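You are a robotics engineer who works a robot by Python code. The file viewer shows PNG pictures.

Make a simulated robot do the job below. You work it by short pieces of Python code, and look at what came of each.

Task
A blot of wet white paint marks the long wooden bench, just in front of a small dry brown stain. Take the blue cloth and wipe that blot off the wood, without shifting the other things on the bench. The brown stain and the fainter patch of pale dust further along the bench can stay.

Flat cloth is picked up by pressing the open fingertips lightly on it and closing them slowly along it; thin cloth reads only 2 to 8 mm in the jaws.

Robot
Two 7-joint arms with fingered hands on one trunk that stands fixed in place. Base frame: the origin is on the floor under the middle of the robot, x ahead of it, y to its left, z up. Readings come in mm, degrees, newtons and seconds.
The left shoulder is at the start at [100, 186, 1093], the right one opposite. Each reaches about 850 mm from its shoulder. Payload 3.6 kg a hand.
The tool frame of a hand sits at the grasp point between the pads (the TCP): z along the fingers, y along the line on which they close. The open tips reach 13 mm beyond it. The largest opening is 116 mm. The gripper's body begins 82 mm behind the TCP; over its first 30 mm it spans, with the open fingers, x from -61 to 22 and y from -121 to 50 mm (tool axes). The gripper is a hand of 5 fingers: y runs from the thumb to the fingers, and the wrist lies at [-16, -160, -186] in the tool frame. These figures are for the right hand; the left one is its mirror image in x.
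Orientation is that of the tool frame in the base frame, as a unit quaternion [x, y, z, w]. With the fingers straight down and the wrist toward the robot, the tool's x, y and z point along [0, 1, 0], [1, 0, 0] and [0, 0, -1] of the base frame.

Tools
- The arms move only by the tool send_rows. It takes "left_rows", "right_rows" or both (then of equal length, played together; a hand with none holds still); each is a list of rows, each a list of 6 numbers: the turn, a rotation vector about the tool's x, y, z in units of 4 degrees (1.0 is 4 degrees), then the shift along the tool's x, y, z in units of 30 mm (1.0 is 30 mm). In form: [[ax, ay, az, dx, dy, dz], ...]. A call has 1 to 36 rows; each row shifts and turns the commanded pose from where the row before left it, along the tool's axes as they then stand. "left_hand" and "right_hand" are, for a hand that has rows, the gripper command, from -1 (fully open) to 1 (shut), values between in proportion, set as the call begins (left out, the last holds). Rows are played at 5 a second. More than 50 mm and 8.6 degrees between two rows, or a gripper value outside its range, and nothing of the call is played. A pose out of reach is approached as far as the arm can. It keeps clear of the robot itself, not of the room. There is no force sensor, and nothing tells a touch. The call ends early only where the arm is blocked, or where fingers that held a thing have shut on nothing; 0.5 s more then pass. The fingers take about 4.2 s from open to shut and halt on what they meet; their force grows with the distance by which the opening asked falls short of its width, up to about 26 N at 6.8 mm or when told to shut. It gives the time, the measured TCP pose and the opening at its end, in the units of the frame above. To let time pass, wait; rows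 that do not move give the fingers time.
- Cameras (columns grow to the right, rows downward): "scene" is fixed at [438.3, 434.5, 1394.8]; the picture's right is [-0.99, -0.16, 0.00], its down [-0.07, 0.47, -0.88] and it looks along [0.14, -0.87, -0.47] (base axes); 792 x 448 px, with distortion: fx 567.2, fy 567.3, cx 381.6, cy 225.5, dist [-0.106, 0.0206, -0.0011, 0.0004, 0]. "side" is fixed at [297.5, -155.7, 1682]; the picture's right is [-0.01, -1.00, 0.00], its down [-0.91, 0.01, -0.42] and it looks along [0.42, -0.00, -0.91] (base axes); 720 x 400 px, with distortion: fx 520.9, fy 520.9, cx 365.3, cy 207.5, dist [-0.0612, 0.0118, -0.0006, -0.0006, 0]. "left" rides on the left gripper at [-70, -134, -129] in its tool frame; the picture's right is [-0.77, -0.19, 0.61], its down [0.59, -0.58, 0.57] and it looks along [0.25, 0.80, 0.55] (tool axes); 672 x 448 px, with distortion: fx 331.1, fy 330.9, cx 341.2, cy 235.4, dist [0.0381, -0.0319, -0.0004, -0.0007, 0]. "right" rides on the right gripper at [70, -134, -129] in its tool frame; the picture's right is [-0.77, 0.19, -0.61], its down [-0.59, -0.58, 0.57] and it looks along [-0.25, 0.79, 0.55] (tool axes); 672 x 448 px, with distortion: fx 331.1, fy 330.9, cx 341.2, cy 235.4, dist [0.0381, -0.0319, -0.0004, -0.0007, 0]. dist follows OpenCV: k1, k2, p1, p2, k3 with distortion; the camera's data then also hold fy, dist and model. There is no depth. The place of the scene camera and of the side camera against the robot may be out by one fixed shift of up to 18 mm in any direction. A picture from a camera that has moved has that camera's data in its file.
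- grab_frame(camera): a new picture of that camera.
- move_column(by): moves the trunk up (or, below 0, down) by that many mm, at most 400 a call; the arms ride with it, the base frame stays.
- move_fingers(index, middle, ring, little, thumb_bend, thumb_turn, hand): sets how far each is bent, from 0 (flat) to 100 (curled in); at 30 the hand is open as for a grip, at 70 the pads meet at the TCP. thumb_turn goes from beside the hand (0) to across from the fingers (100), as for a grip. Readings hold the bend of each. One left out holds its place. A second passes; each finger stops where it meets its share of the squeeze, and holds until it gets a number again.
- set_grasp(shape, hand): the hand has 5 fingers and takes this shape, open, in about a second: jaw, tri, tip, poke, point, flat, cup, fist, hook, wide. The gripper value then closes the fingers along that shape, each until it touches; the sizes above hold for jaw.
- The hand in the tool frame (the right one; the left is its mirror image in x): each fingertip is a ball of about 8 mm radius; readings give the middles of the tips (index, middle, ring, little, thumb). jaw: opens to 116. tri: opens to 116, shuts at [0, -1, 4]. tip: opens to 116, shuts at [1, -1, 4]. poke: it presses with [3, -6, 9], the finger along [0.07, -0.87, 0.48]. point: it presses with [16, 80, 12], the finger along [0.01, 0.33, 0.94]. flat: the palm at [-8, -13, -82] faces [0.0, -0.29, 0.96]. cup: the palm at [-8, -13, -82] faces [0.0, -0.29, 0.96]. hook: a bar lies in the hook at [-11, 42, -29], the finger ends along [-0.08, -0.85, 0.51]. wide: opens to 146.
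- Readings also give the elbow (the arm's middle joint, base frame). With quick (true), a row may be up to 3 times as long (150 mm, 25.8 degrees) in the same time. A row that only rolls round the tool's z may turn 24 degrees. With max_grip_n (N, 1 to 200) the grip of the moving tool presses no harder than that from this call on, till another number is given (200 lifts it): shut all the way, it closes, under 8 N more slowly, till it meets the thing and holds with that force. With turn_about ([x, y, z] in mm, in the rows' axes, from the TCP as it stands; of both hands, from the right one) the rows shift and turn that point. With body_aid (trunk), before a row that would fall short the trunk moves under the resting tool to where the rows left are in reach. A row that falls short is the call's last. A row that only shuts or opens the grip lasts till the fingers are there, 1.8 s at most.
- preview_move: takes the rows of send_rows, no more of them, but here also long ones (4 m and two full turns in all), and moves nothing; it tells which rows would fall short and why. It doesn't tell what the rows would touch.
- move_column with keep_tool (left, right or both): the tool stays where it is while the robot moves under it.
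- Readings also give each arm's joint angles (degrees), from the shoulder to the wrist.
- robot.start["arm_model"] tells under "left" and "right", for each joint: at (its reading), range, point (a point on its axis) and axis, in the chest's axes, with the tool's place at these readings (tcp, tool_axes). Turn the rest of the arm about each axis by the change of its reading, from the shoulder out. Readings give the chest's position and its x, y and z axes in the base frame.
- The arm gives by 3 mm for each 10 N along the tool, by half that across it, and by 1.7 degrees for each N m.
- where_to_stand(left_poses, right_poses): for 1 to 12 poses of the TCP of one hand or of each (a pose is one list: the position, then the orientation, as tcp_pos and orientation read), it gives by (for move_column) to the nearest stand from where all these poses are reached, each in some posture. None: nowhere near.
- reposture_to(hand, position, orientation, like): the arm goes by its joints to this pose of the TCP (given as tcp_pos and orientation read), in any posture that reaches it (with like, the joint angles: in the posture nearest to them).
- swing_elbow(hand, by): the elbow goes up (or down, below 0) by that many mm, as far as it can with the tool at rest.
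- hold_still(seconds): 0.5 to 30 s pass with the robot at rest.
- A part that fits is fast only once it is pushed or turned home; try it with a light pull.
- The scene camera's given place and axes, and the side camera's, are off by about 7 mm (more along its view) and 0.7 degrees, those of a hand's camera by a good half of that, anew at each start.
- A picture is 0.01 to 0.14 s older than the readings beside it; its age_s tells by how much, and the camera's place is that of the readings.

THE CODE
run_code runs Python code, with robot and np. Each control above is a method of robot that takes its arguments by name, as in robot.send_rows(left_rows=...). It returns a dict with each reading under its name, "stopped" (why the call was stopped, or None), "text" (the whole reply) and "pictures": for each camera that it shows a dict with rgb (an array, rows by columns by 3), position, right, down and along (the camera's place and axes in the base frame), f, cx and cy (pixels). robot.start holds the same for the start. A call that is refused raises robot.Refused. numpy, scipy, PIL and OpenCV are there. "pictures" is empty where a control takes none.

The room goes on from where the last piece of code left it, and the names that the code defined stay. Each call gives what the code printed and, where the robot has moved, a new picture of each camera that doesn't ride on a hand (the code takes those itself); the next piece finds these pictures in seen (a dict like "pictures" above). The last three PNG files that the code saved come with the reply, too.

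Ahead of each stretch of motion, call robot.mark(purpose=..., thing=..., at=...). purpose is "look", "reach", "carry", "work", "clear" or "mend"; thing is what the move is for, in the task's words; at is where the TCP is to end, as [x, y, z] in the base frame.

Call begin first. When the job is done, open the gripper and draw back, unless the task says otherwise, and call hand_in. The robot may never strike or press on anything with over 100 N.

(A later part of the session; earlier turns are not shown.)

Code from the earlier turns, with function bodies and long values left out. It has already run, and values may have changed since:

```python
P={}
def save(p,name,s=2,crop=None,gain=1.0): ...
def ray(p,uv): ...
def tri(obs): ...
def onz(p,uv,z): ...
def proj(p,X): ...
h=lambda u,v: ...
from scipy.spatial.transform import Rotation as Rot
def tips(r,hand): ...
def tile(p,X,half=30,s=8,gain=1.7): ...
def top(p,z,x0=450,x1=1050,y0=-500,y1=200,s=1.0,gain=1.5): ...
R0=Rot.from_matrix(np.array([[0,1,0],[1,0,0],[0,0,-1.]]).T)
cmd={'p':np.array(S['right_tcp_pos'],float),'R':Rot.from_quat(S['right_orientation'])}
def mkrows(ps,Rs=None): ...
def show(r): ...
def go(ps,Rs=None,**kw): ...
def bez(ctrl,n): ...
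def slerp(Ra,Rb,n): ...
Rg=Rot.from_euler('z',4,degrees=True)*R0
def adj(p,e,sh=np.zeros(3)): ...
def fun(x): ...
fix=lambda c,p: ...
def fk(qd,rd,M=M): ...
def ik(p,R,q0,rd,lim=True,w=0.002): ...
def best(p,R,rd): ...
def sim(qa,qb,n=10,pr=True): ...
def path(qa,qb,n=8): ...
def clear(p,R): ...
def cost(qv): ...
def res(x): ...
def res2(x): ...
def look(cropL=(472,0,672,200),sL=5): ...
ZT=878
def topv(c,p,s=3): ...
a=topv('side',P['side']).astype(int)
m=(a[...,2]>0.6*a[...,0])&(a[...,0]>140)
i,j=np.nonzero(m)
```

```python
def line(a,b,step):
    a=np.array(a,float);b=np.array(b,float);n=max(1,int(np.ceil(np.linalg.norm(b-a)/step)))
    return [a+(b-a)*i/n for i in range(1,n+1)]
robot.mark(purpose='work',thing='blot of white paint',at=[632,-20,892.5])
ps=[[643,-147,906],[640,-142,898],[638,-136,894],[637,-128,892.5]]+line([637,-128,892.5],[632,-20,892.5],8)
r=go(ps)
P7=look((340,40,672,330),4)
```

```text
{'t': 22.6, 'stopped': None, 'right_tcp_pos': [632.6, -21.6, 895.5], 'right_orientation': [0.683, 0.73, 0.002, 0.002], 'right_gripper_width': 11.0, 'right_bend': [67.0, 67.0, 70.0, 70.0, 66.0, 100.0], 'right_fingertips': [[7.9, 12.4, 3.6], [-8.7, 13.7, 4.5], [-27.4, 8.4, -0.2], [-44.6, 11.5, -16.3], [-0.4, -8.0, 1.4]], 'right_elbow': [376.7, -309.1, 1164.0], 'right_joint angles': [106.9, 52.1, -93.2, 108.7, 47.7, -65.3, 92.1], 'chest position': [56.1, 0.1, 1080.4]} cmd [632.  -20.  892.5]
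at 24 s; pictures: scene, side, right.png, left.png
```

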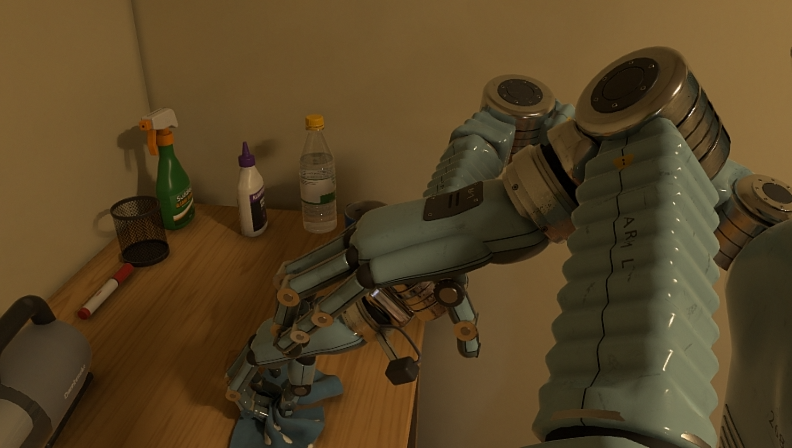

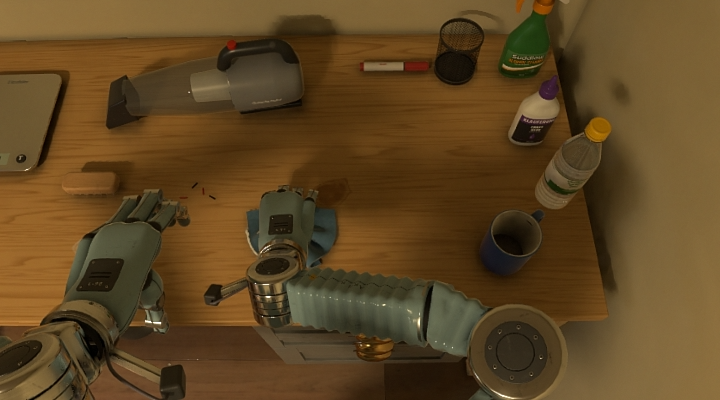

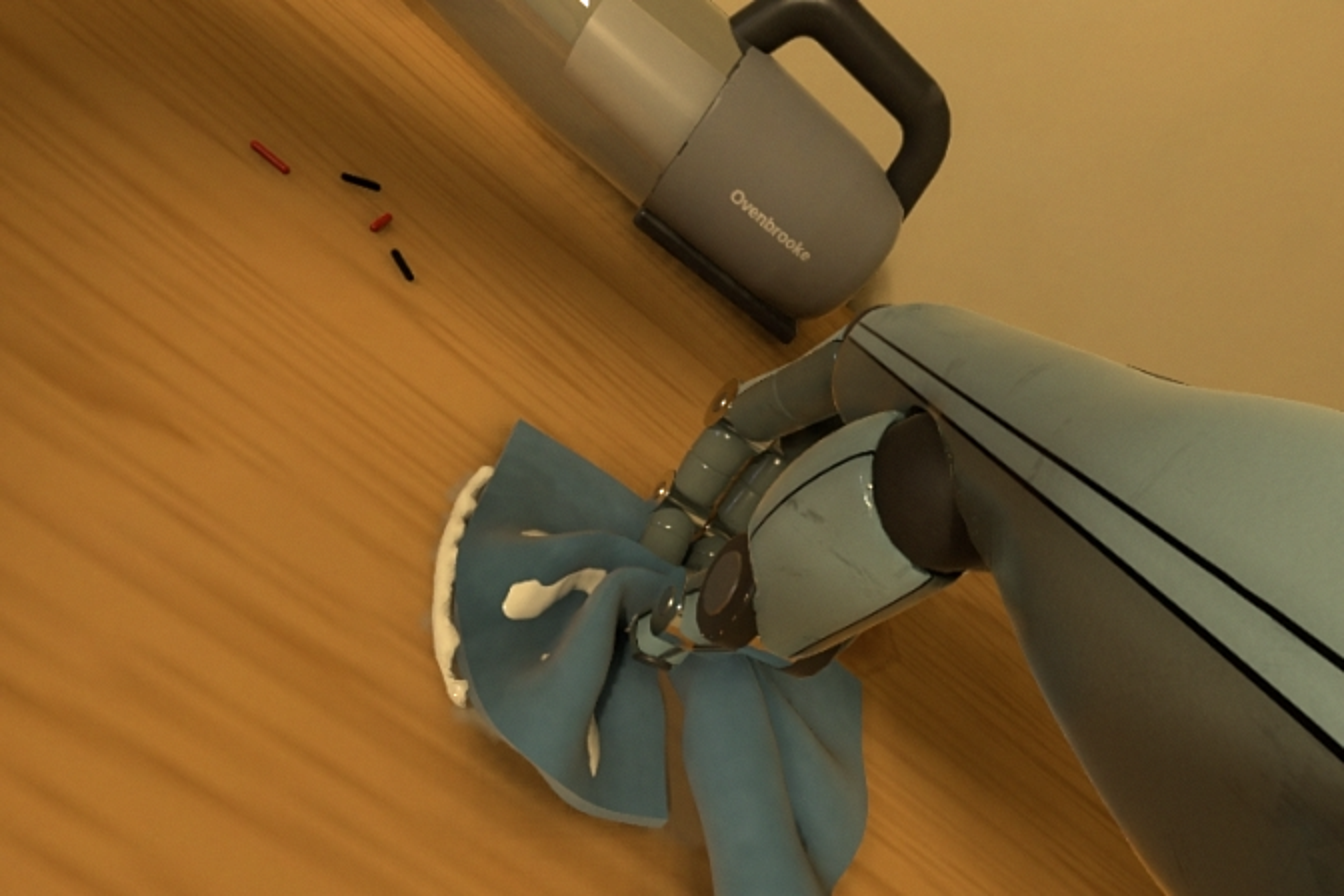

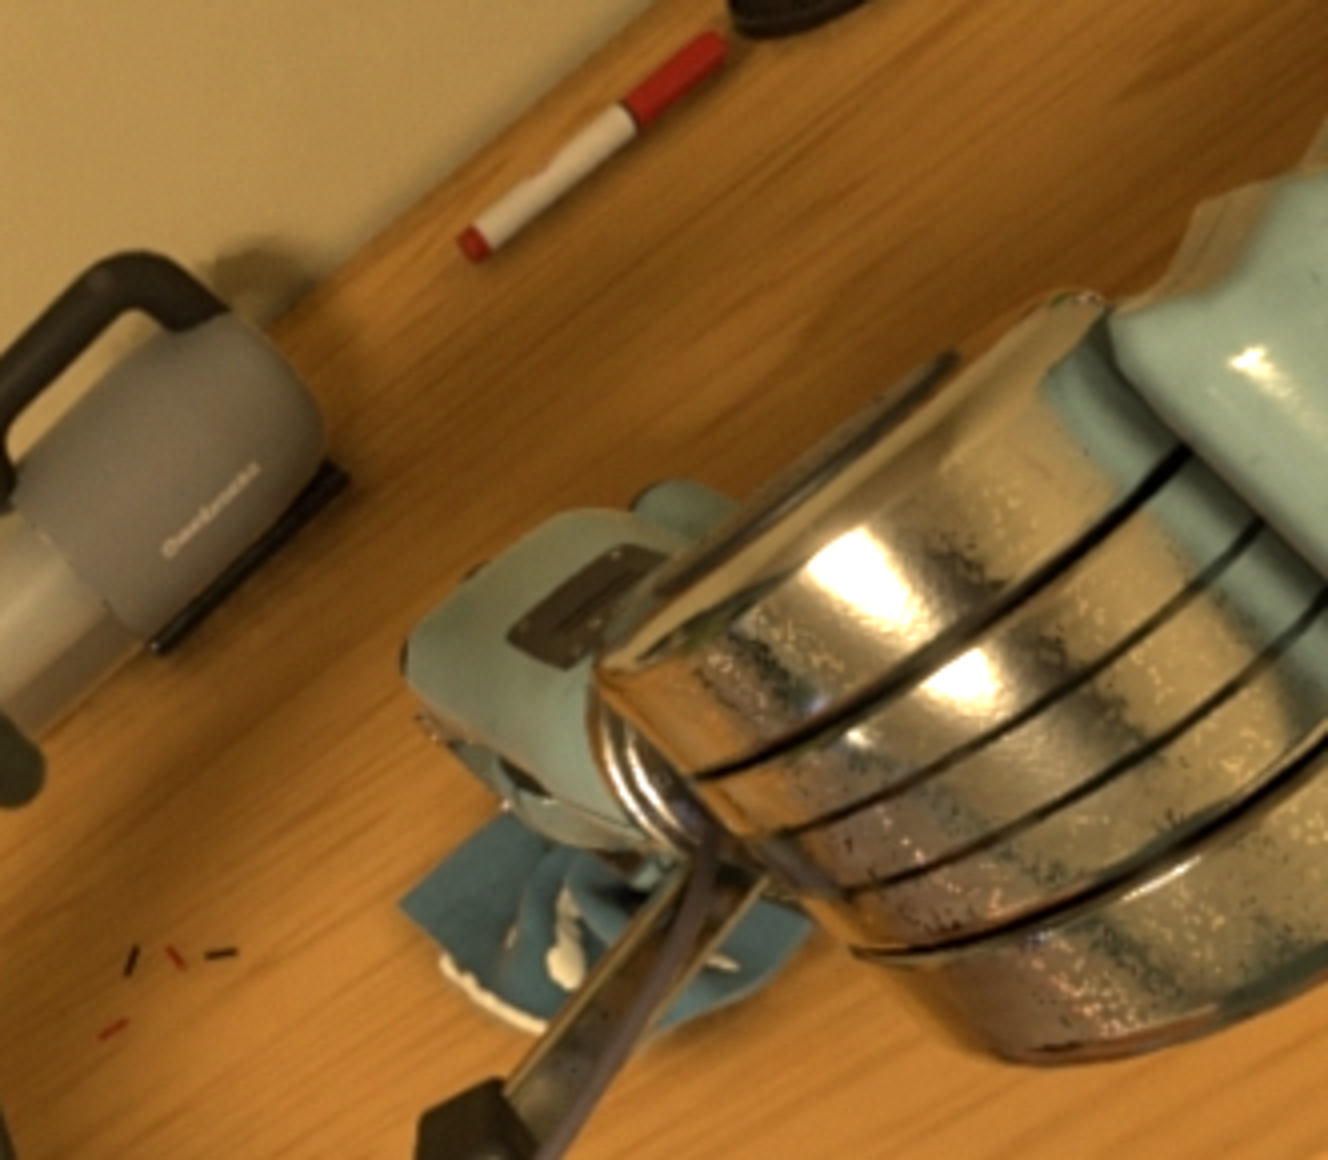

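```python
for uv in [(487,472),(440,590),(458,700),(520,420),(665,825)]:print(onz(fix('right',P7['right']),h(*uv),880))
r=robot.hold_still(seconds=2.5)
P8=look((340,40,672,330),4)
save(P8['scene'],'left.png',6,crop=(190,320,400,448),gain=1.8)
```

```text
[643.7  43.  880. ]
[600.6  32.3 880. ]
[579.5  13.7 880. ]
[672.7  46.3 880. ]
[583.2 -47.5 880. ]
at 28 s; pictures: scene, side, right.png, left.png
```

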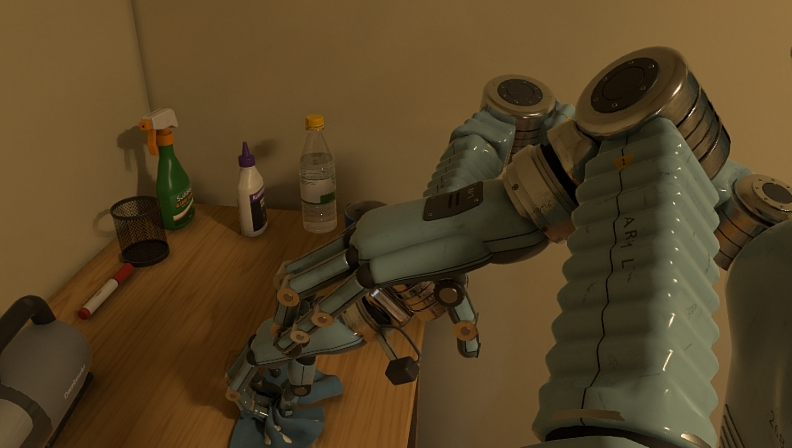

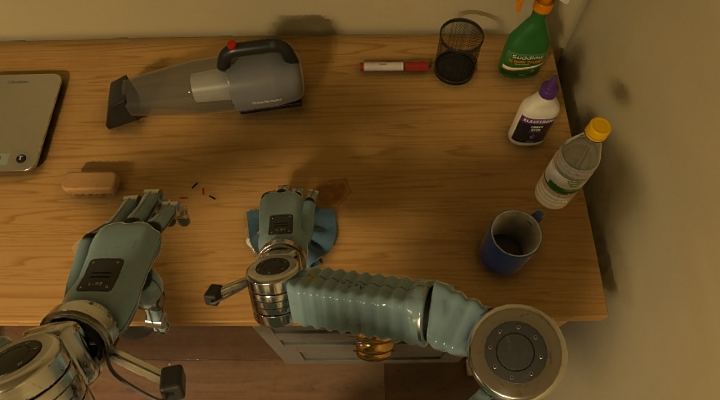

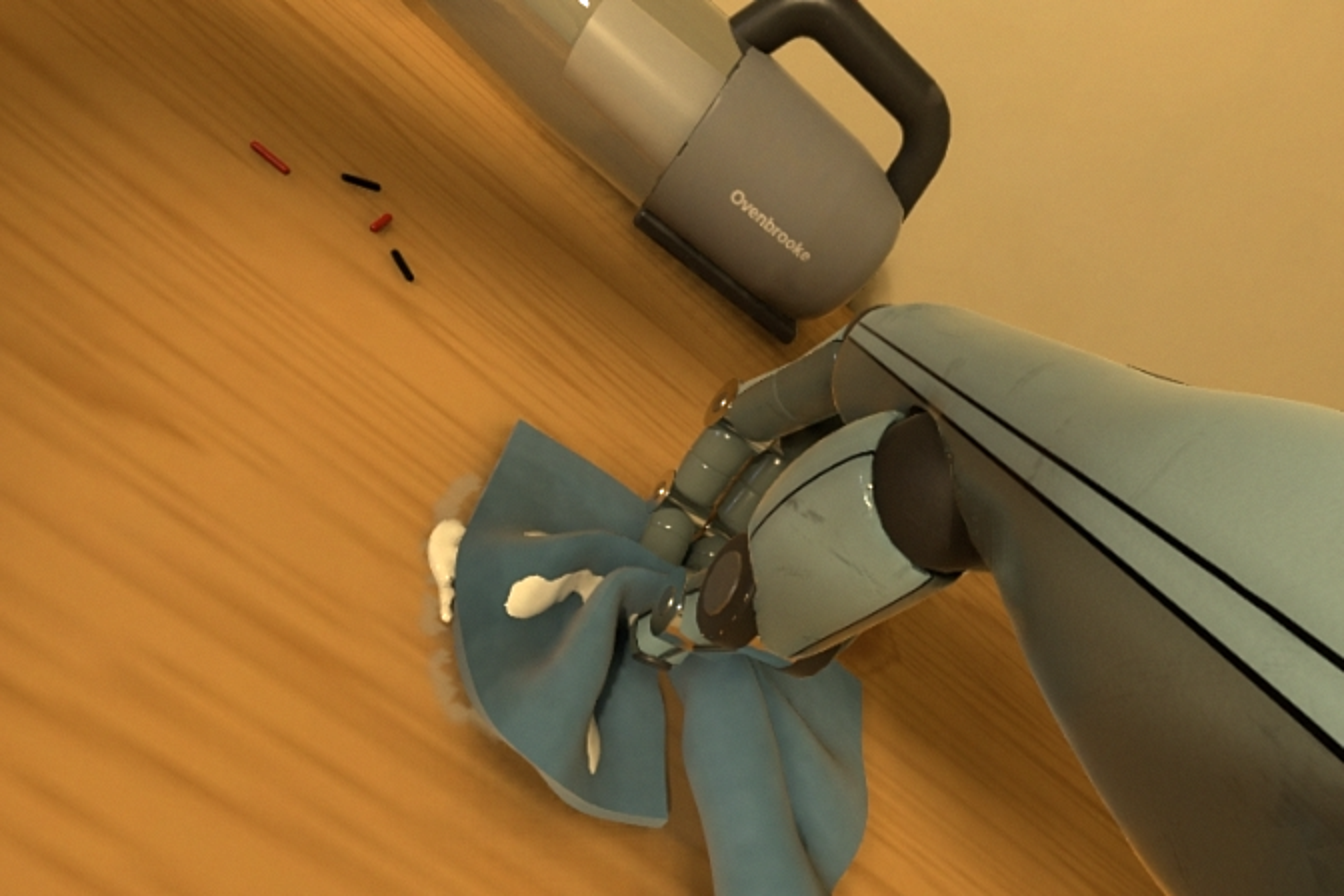

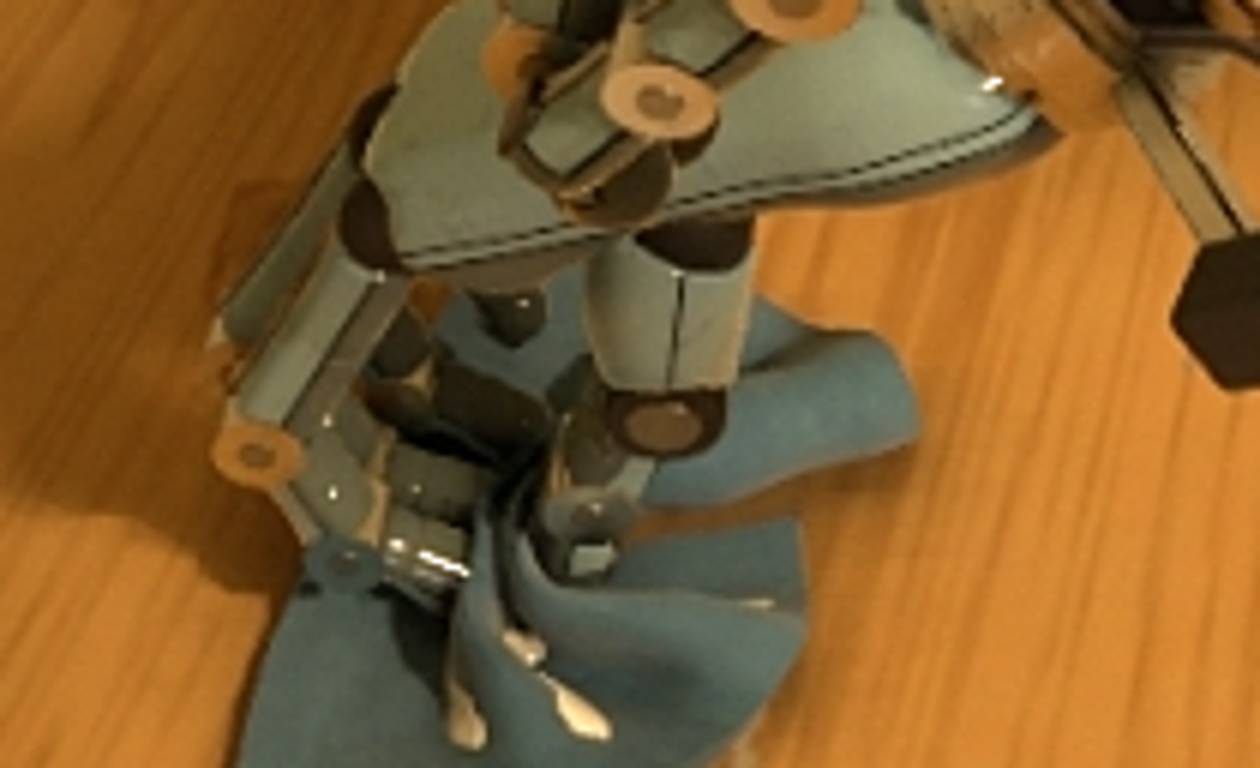

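```python
r=robot.hold_still(seconds=3)
P9=look((340,40,672,330),4)
ims=[np.asarray(Q['right']['rgb'])[190:440,180:400] for Q in (P7,P8,P9)]
save({'rgb':np.hstack(ims)},'right.png',3,gain=1.6)
```

```text
at 31 s; pictures: scene, side, left.png, right.png
```

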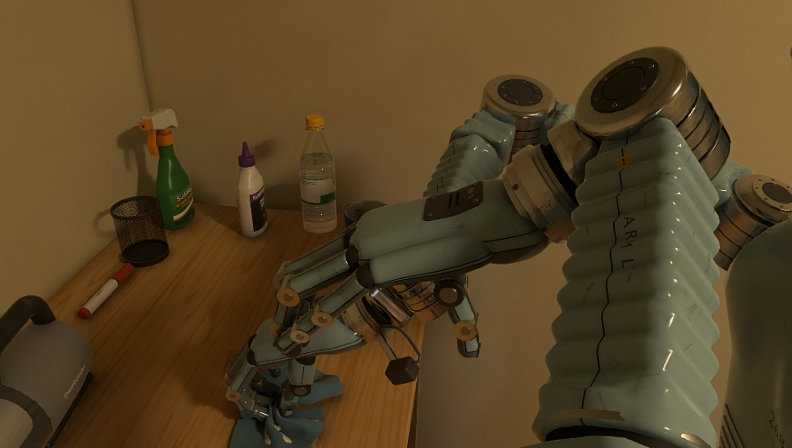

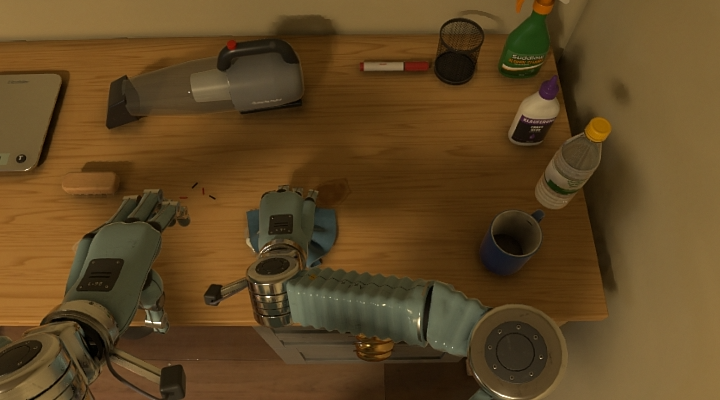

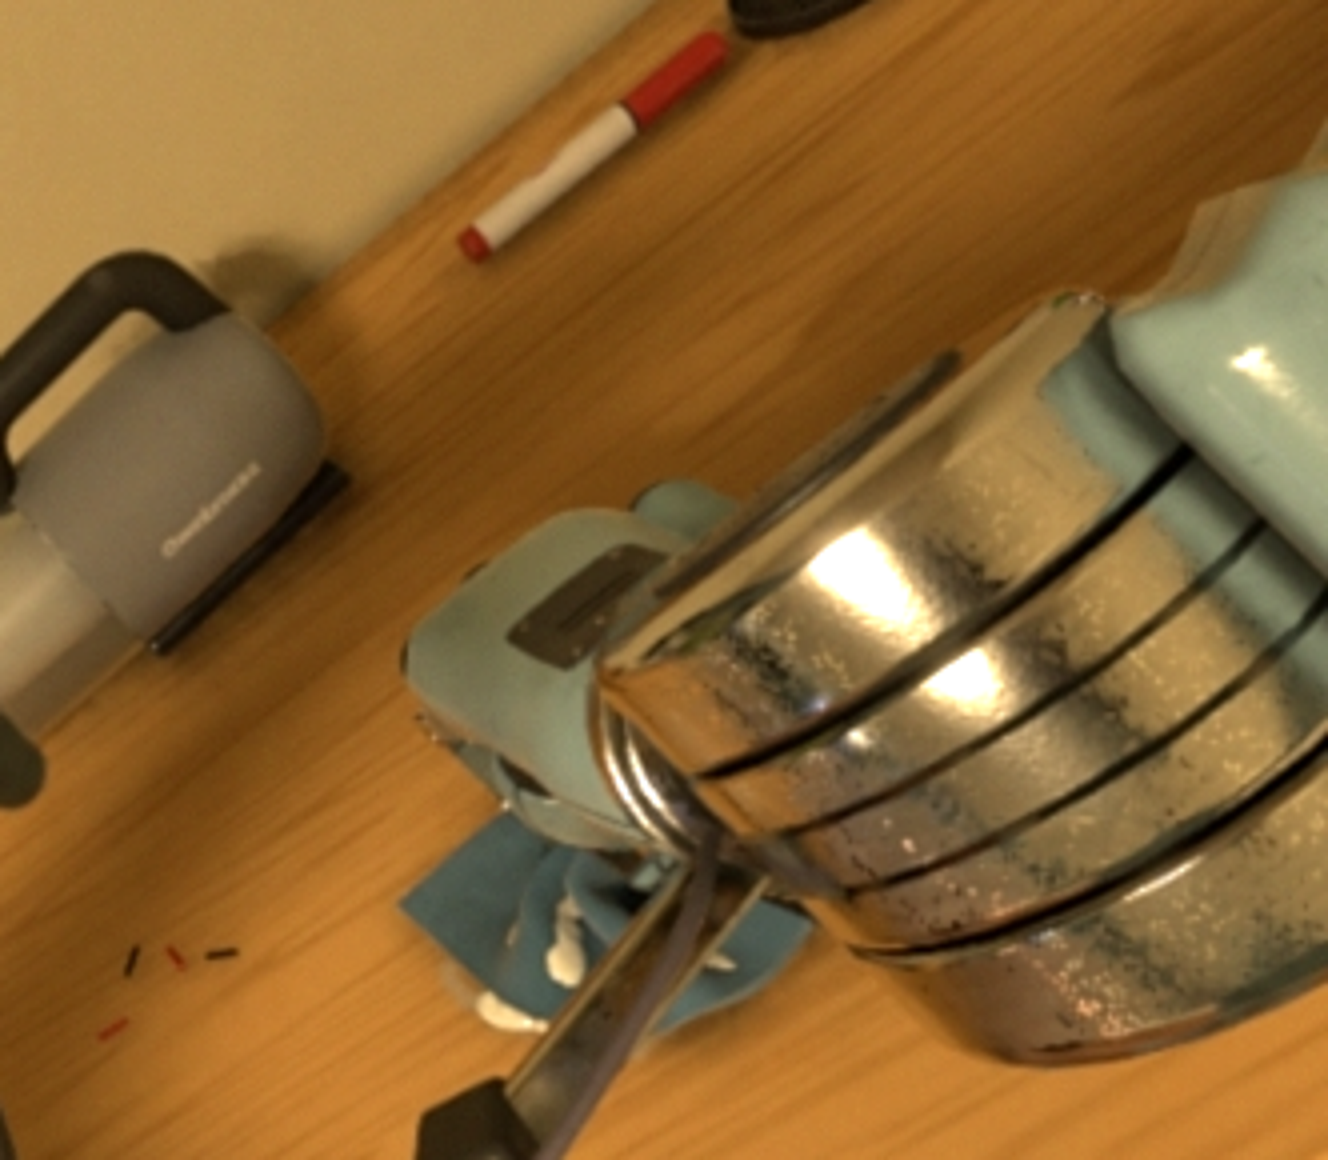

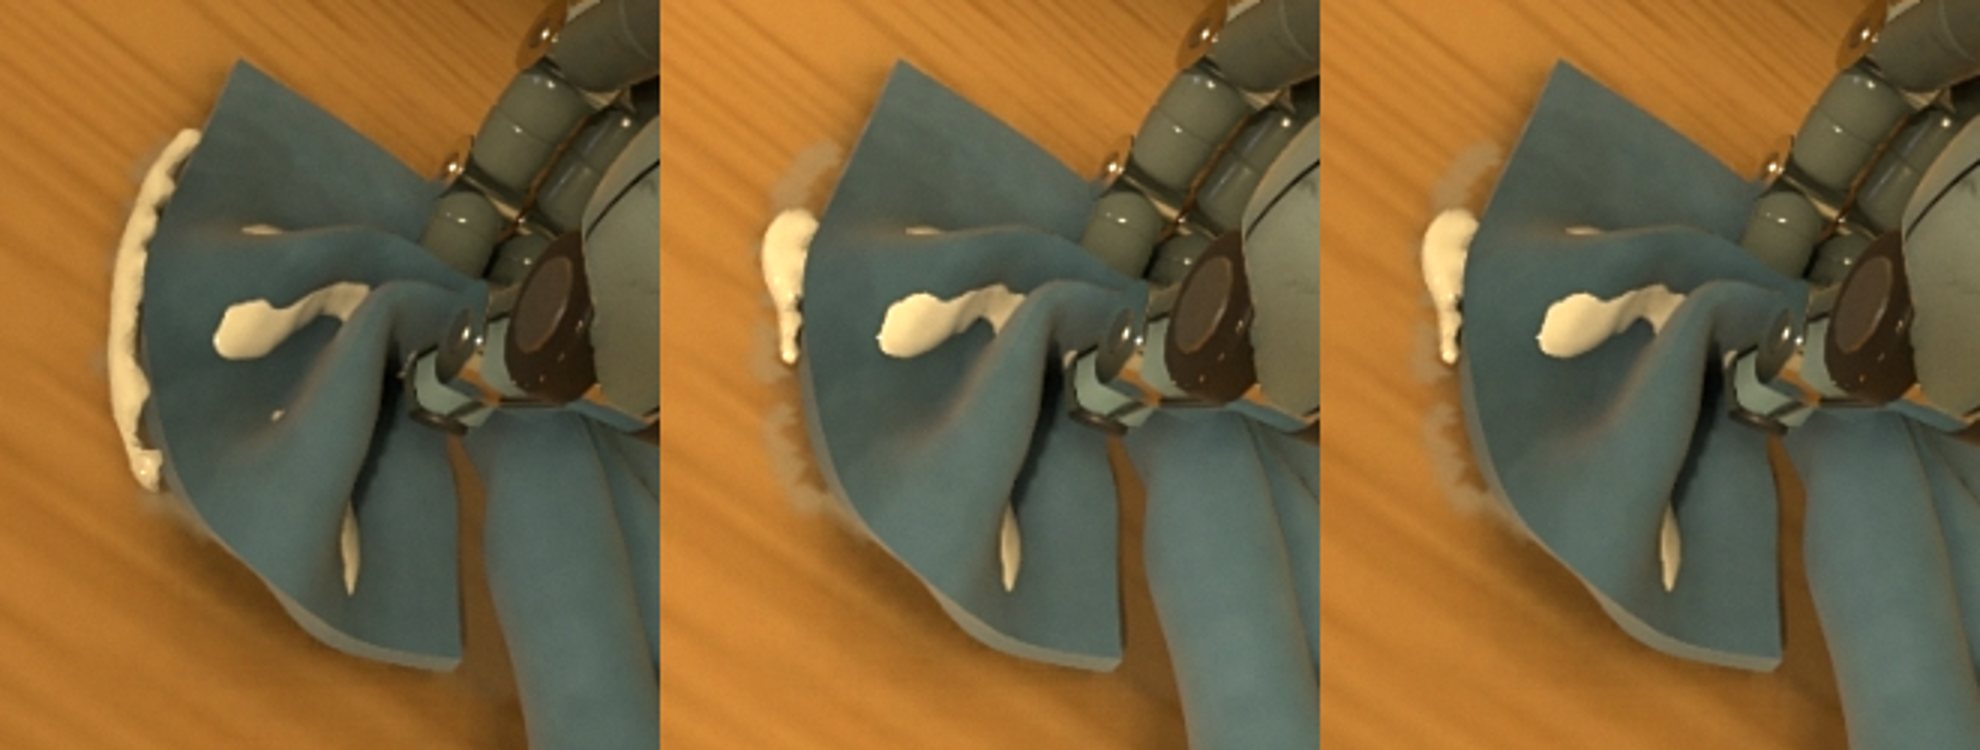

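```python
Rw=Rot.from_euler('z',25,degrees=True)*R0
ps=bez([cmd['p'],[632,-20,935],[622,0,950]],7);Rs=slerp(cmd['R'],Rw,7)
rows,_,_=mkrows(ps+[[612,40,930],[612,40,892]],Rs+[Rw]*2);t=robot.preview_move(right_rows=rows)['text'];print(t)
if t.startswith('every'):
    robot.mark(purpose='work',thing='blot of white paint',at=[622,0,950])
    r=go(ps,Rs)
    P10=look((340,40,672,330),4)
    save(P10['scene'],'scene.png',6,crop=(190,320,400,448),gain=1.8)
```

```text
every row is in reach
right fingertips at the last pose, as now bent (base frame): [[620.0, 52.0, 887.0], [628.0, 37.0, 887.0], [631.0, 19.0, 891.0], [641.0, 5.0, 908.0], [605.0, 37.0, 889.0]]
{'t': 33.6, 'stopped': None, 'right_tcp_pos': [621.5, -1.0, 949.7], 'right_orientation': [0.538, 0.843, 0.0, 0.002], 'right_gripper_width': 10.5, 'right_bend': [67.0, 67.0, 70.0, 70.0, 66.0, 100.0], 'right_fingertips': [[7.9, 12.4, 3.6], [-8.7, 13.7, 4.5], [-27.4, 8.4, -0.2], [-44.6, 11.5, -16.3], [1.4, -8.4, 1.9]], 'right_elbow': [357.1, -339.2, 1189.9], 'right_joint angles': [110.4, 59.2, -90.3, 108.5, 60.9, -48.9, 65.7], 'chest position': [56.6, 0.2, 1080.3]} cmd [622.   0. 950.]
at 35 s; pictures: scene, side, right.png, left.png, scene.png
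```

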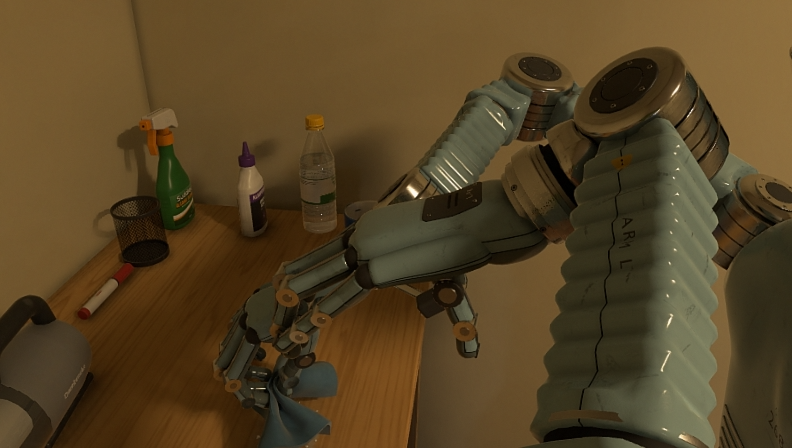

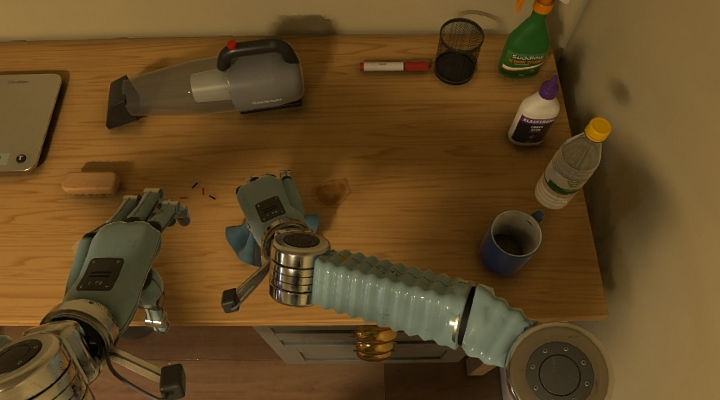

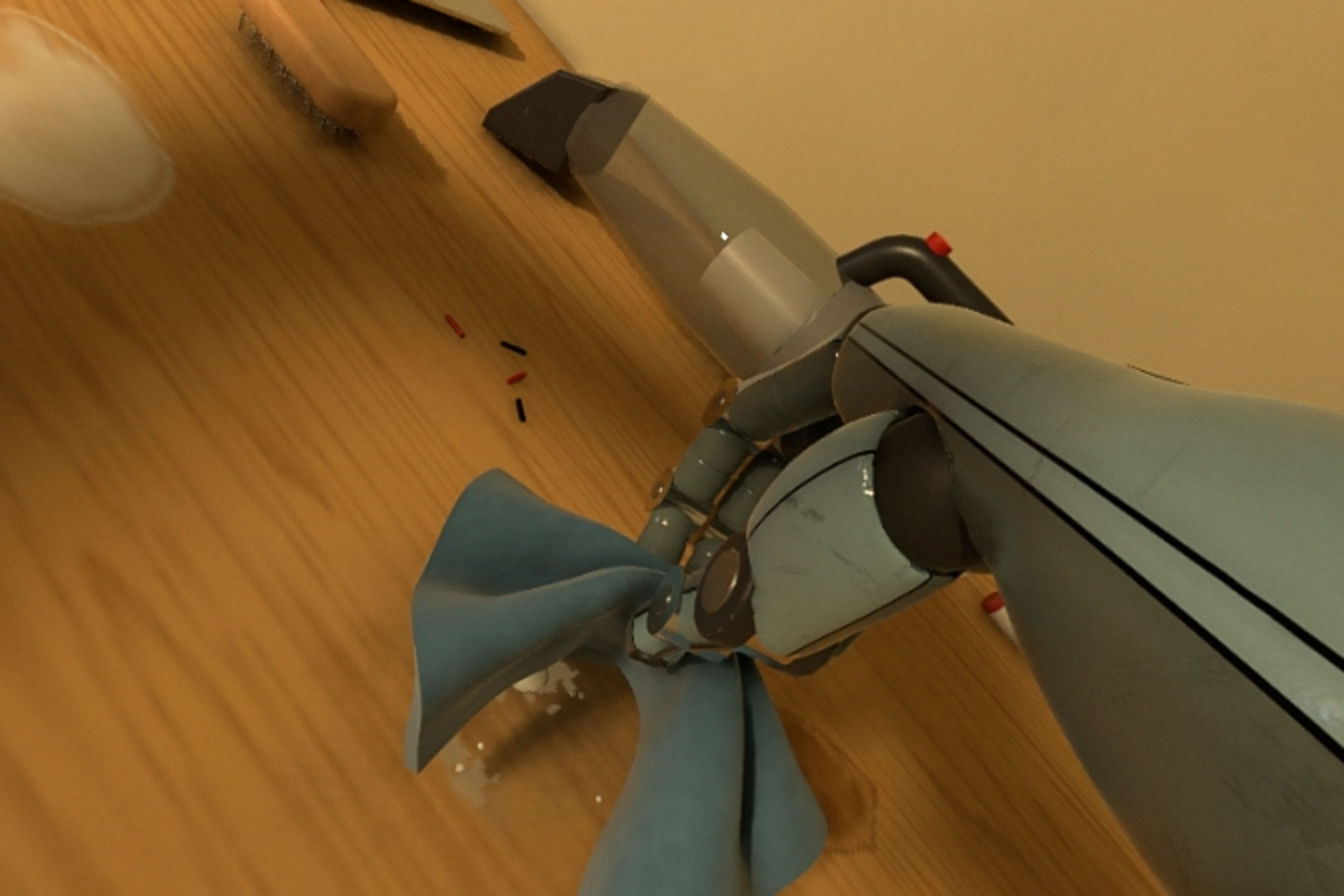

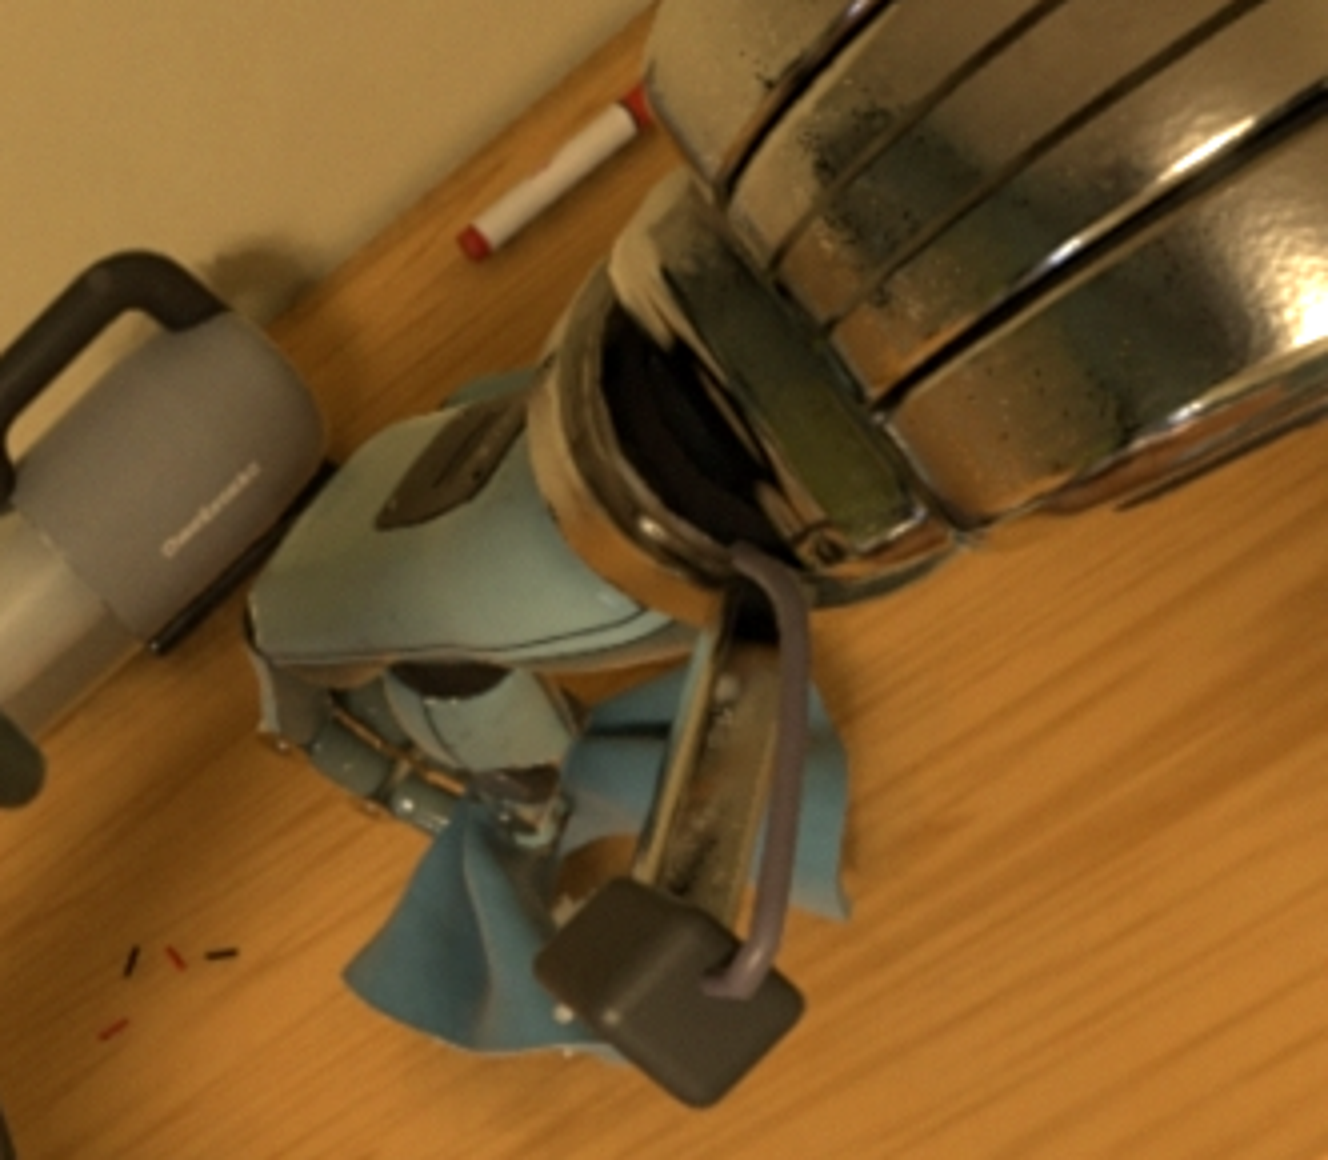

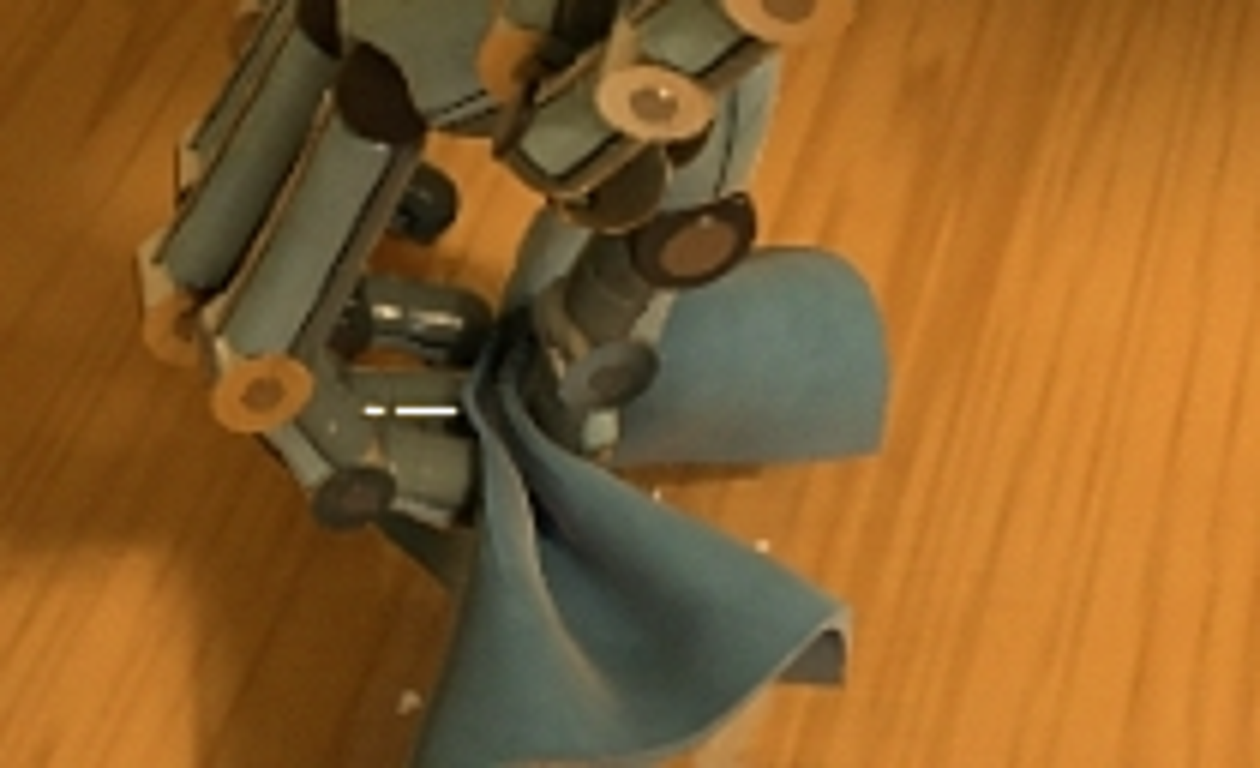

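```python
robot.mark(purpose='work',thing='blot of white paint',at=[612,15,892.5])
ps=bez([cmd['p'],[606,50,938],[604,50,915],[604,50,892.5]],8)
n=28
for i in range(1,n+1):
    a=2*np.pi*i/14;c=np.array([604+10*i/n,32-12*i/n])
    ps.append([c[0]-18*np.sin(a),c[1]+18*np.cos(a),892.5])
r=go(ps)
P11=look((340,40,672,330),4)
save(P11['scene'],'scene.png',6,crop=(190,320,400,448),gain=1.8)
```

```text
{'t': 42.4, 'stopped': None, 'right_tcp_pos': [616.1, 36.6, 896.9], 'right_orientation': [0.538, 0.843, 0.004, 0.007], 'right_gripper_width': 10.9, 'right_bend': [67.0, 67.0, 70.0, 70.0, 66.0, 100.0], 'right_fingertips': [[7.9, 12.4, 3.6], [-8.7, 13.7, 4.5], [-27.4, 8.4, -0.2], [-44.6, 11.5, -16.3], [1.4, -8.4, 1.9]], 'right_elbow': [383.9, -307.8, 1161.2], 'right_joint angles': [106.5, 51.3, -92.5, 107.7, 49.2, -50.1, 76.6], 'chest position': [56.2, 0.1, 1080.3]} cmd [614.   38.  892.5]
at 43 s; pictures: scene, side, right.png, left.png, scene.png
```

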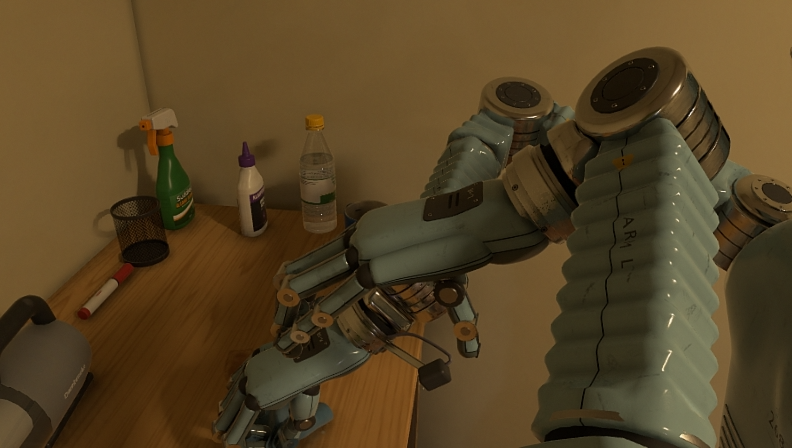

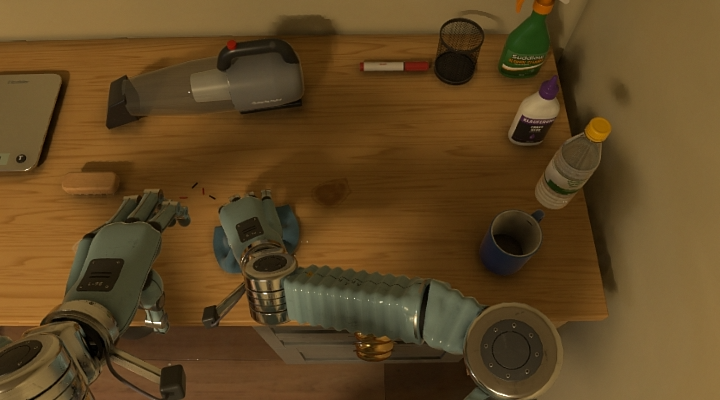

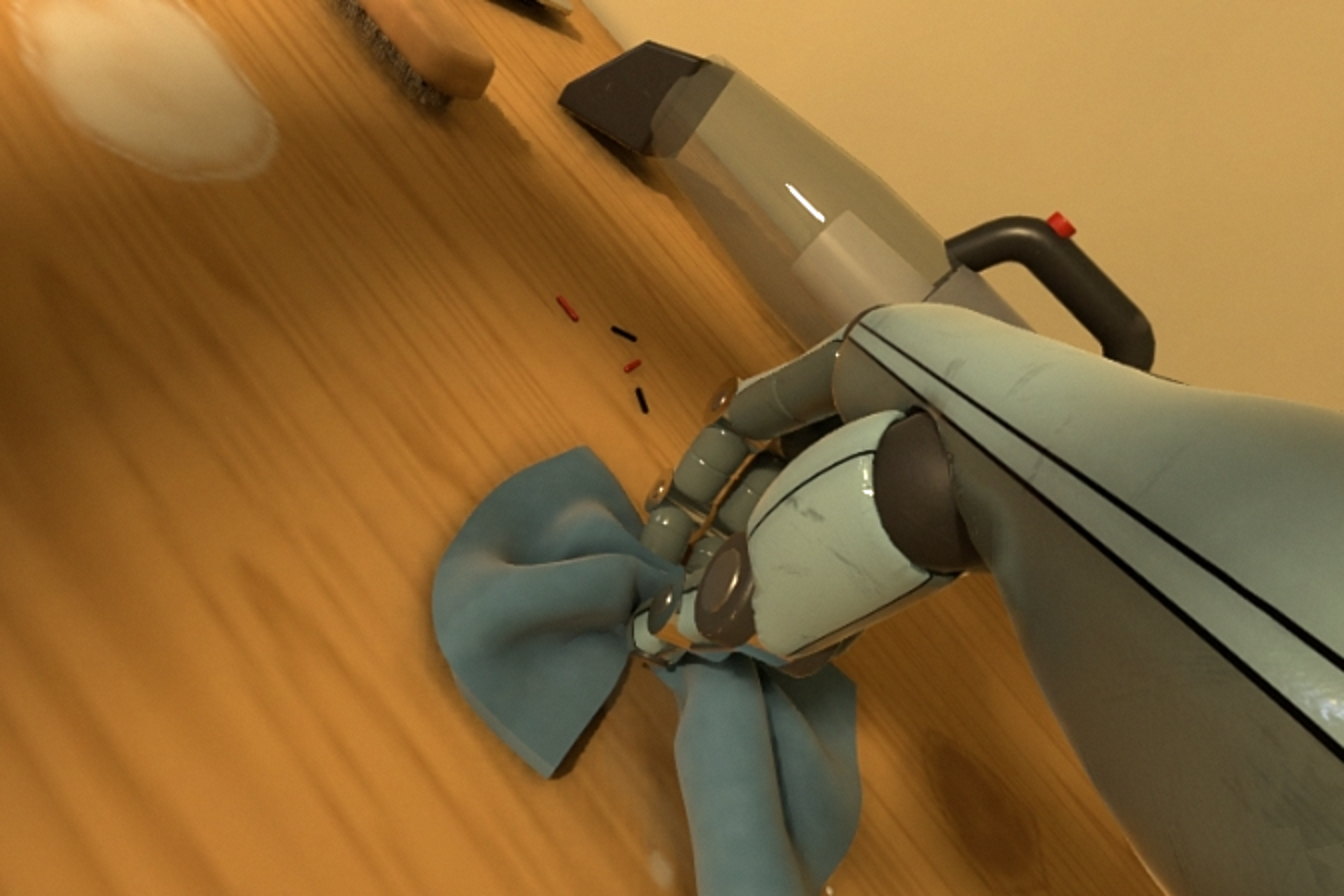

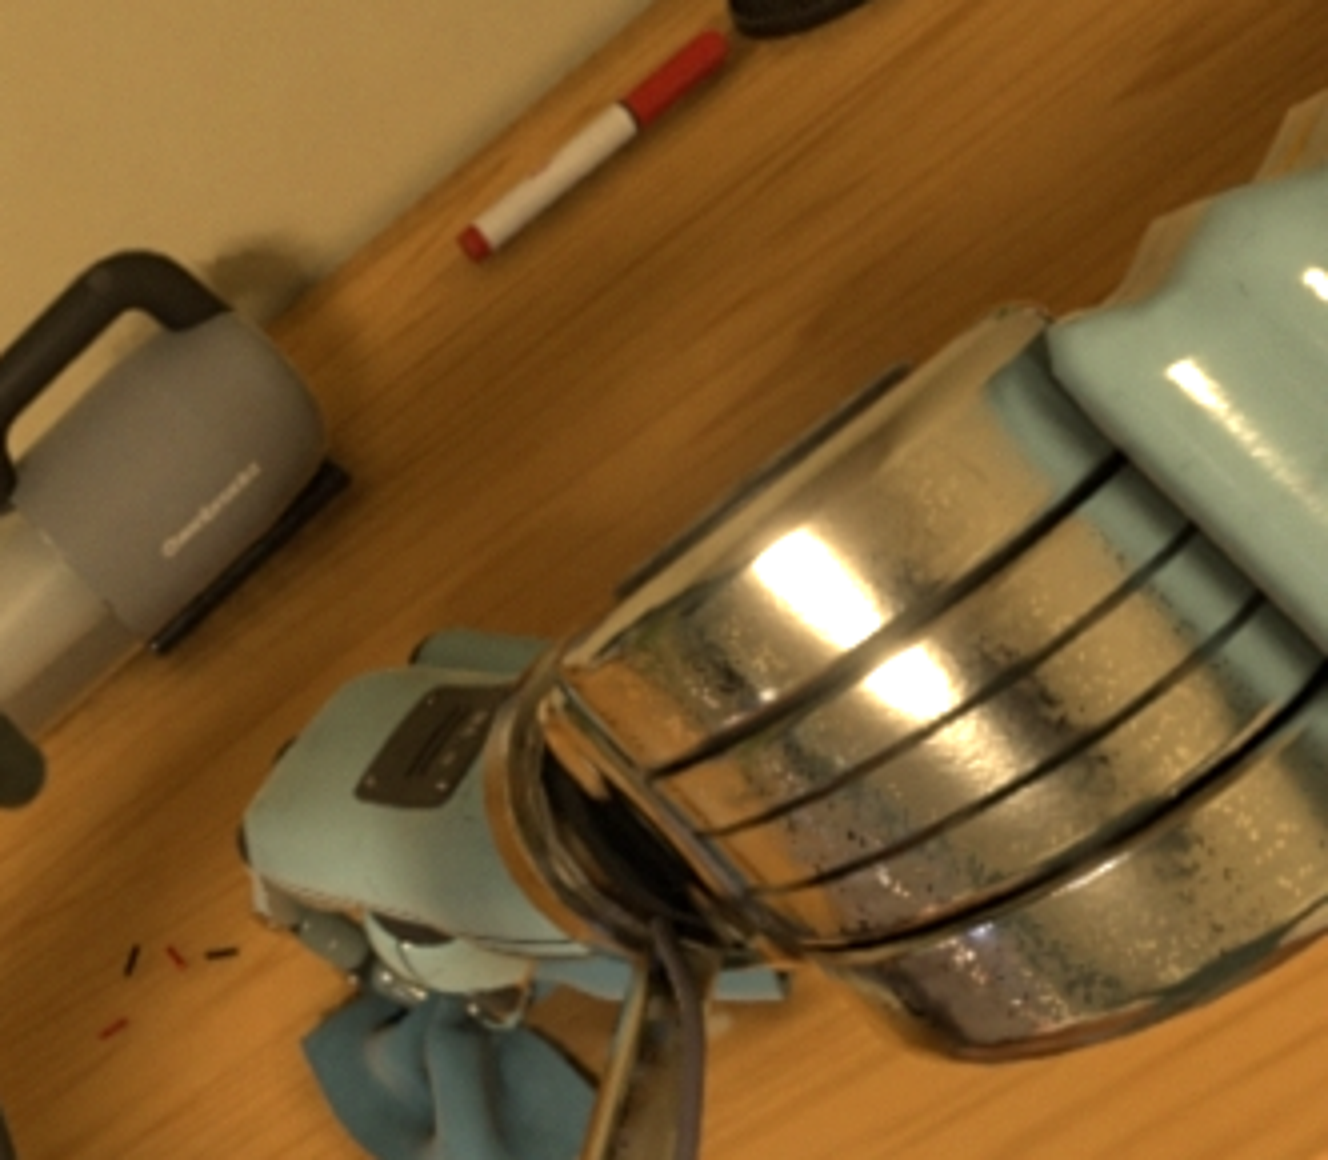

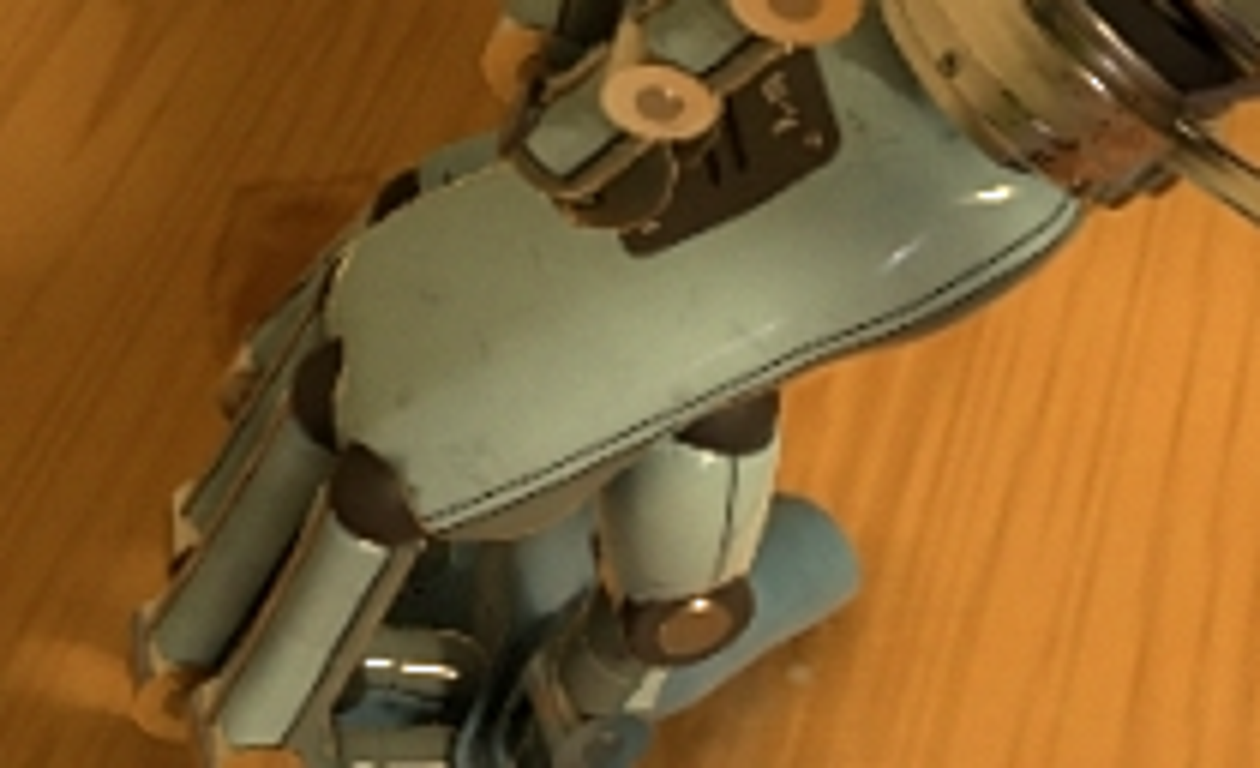

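```python
for uv in [(660,866),(829,890)]:print(onz(fix('right',P11['right']),h(*uv),878))
robot.mark(purpose='work',thing='blot of white paint',at=[628,-150,893.5])
ps=line(cmd['p'],[602,5,893.5],8)+line([602,5,893.5],[604,-30,893.5],8)+line([604,-30,893.5],[624,-85,893.5],9)+line([624,-85,893.5],[628,-150,893.5],11)
r=go(ps,slerp(cmd['R'],Rg,len(ps)))
P12=look((340,100,672,390),4)
save(P12['scene'],'scene.png',6,crop=(190,320,400,448),gain=1.8)
```

```text
[575.7 -11.3 878. ]
[616.8 -56.4 878. ]
{'t': 48.7, 'stopped': None, 'right_tcp_pos': [627.9, -148.5, 896.0], 'right_orientation': [0.68, 0.733, 0.003, 0.003], 'right_gripper_width': 10.3, 'right_bend': [67.0, 66.0, 70.0, 70.0, 66.0, 100.0], 'right_fingertips': [[7.9, 12.4, 3.6], [-8.7, 13.7, 4.5], [-27.4, 8.4, -0.2], [-44.6, 11.5, -16.3], [-1.7, -8.3, 2.2]], 'right_elbow': [309.3, -407.0, 1163.9], 'right_joint angles': [102.6, 73.5, -94.2, 116.0, 46.9, -54.0, 81.8], 'chest position': [57.8, 0.6, 1077.6]} cmd [ 628.  -150.   893.5]
at 49 s; pictures: scene, side, right.png, left.png, scene.png
```

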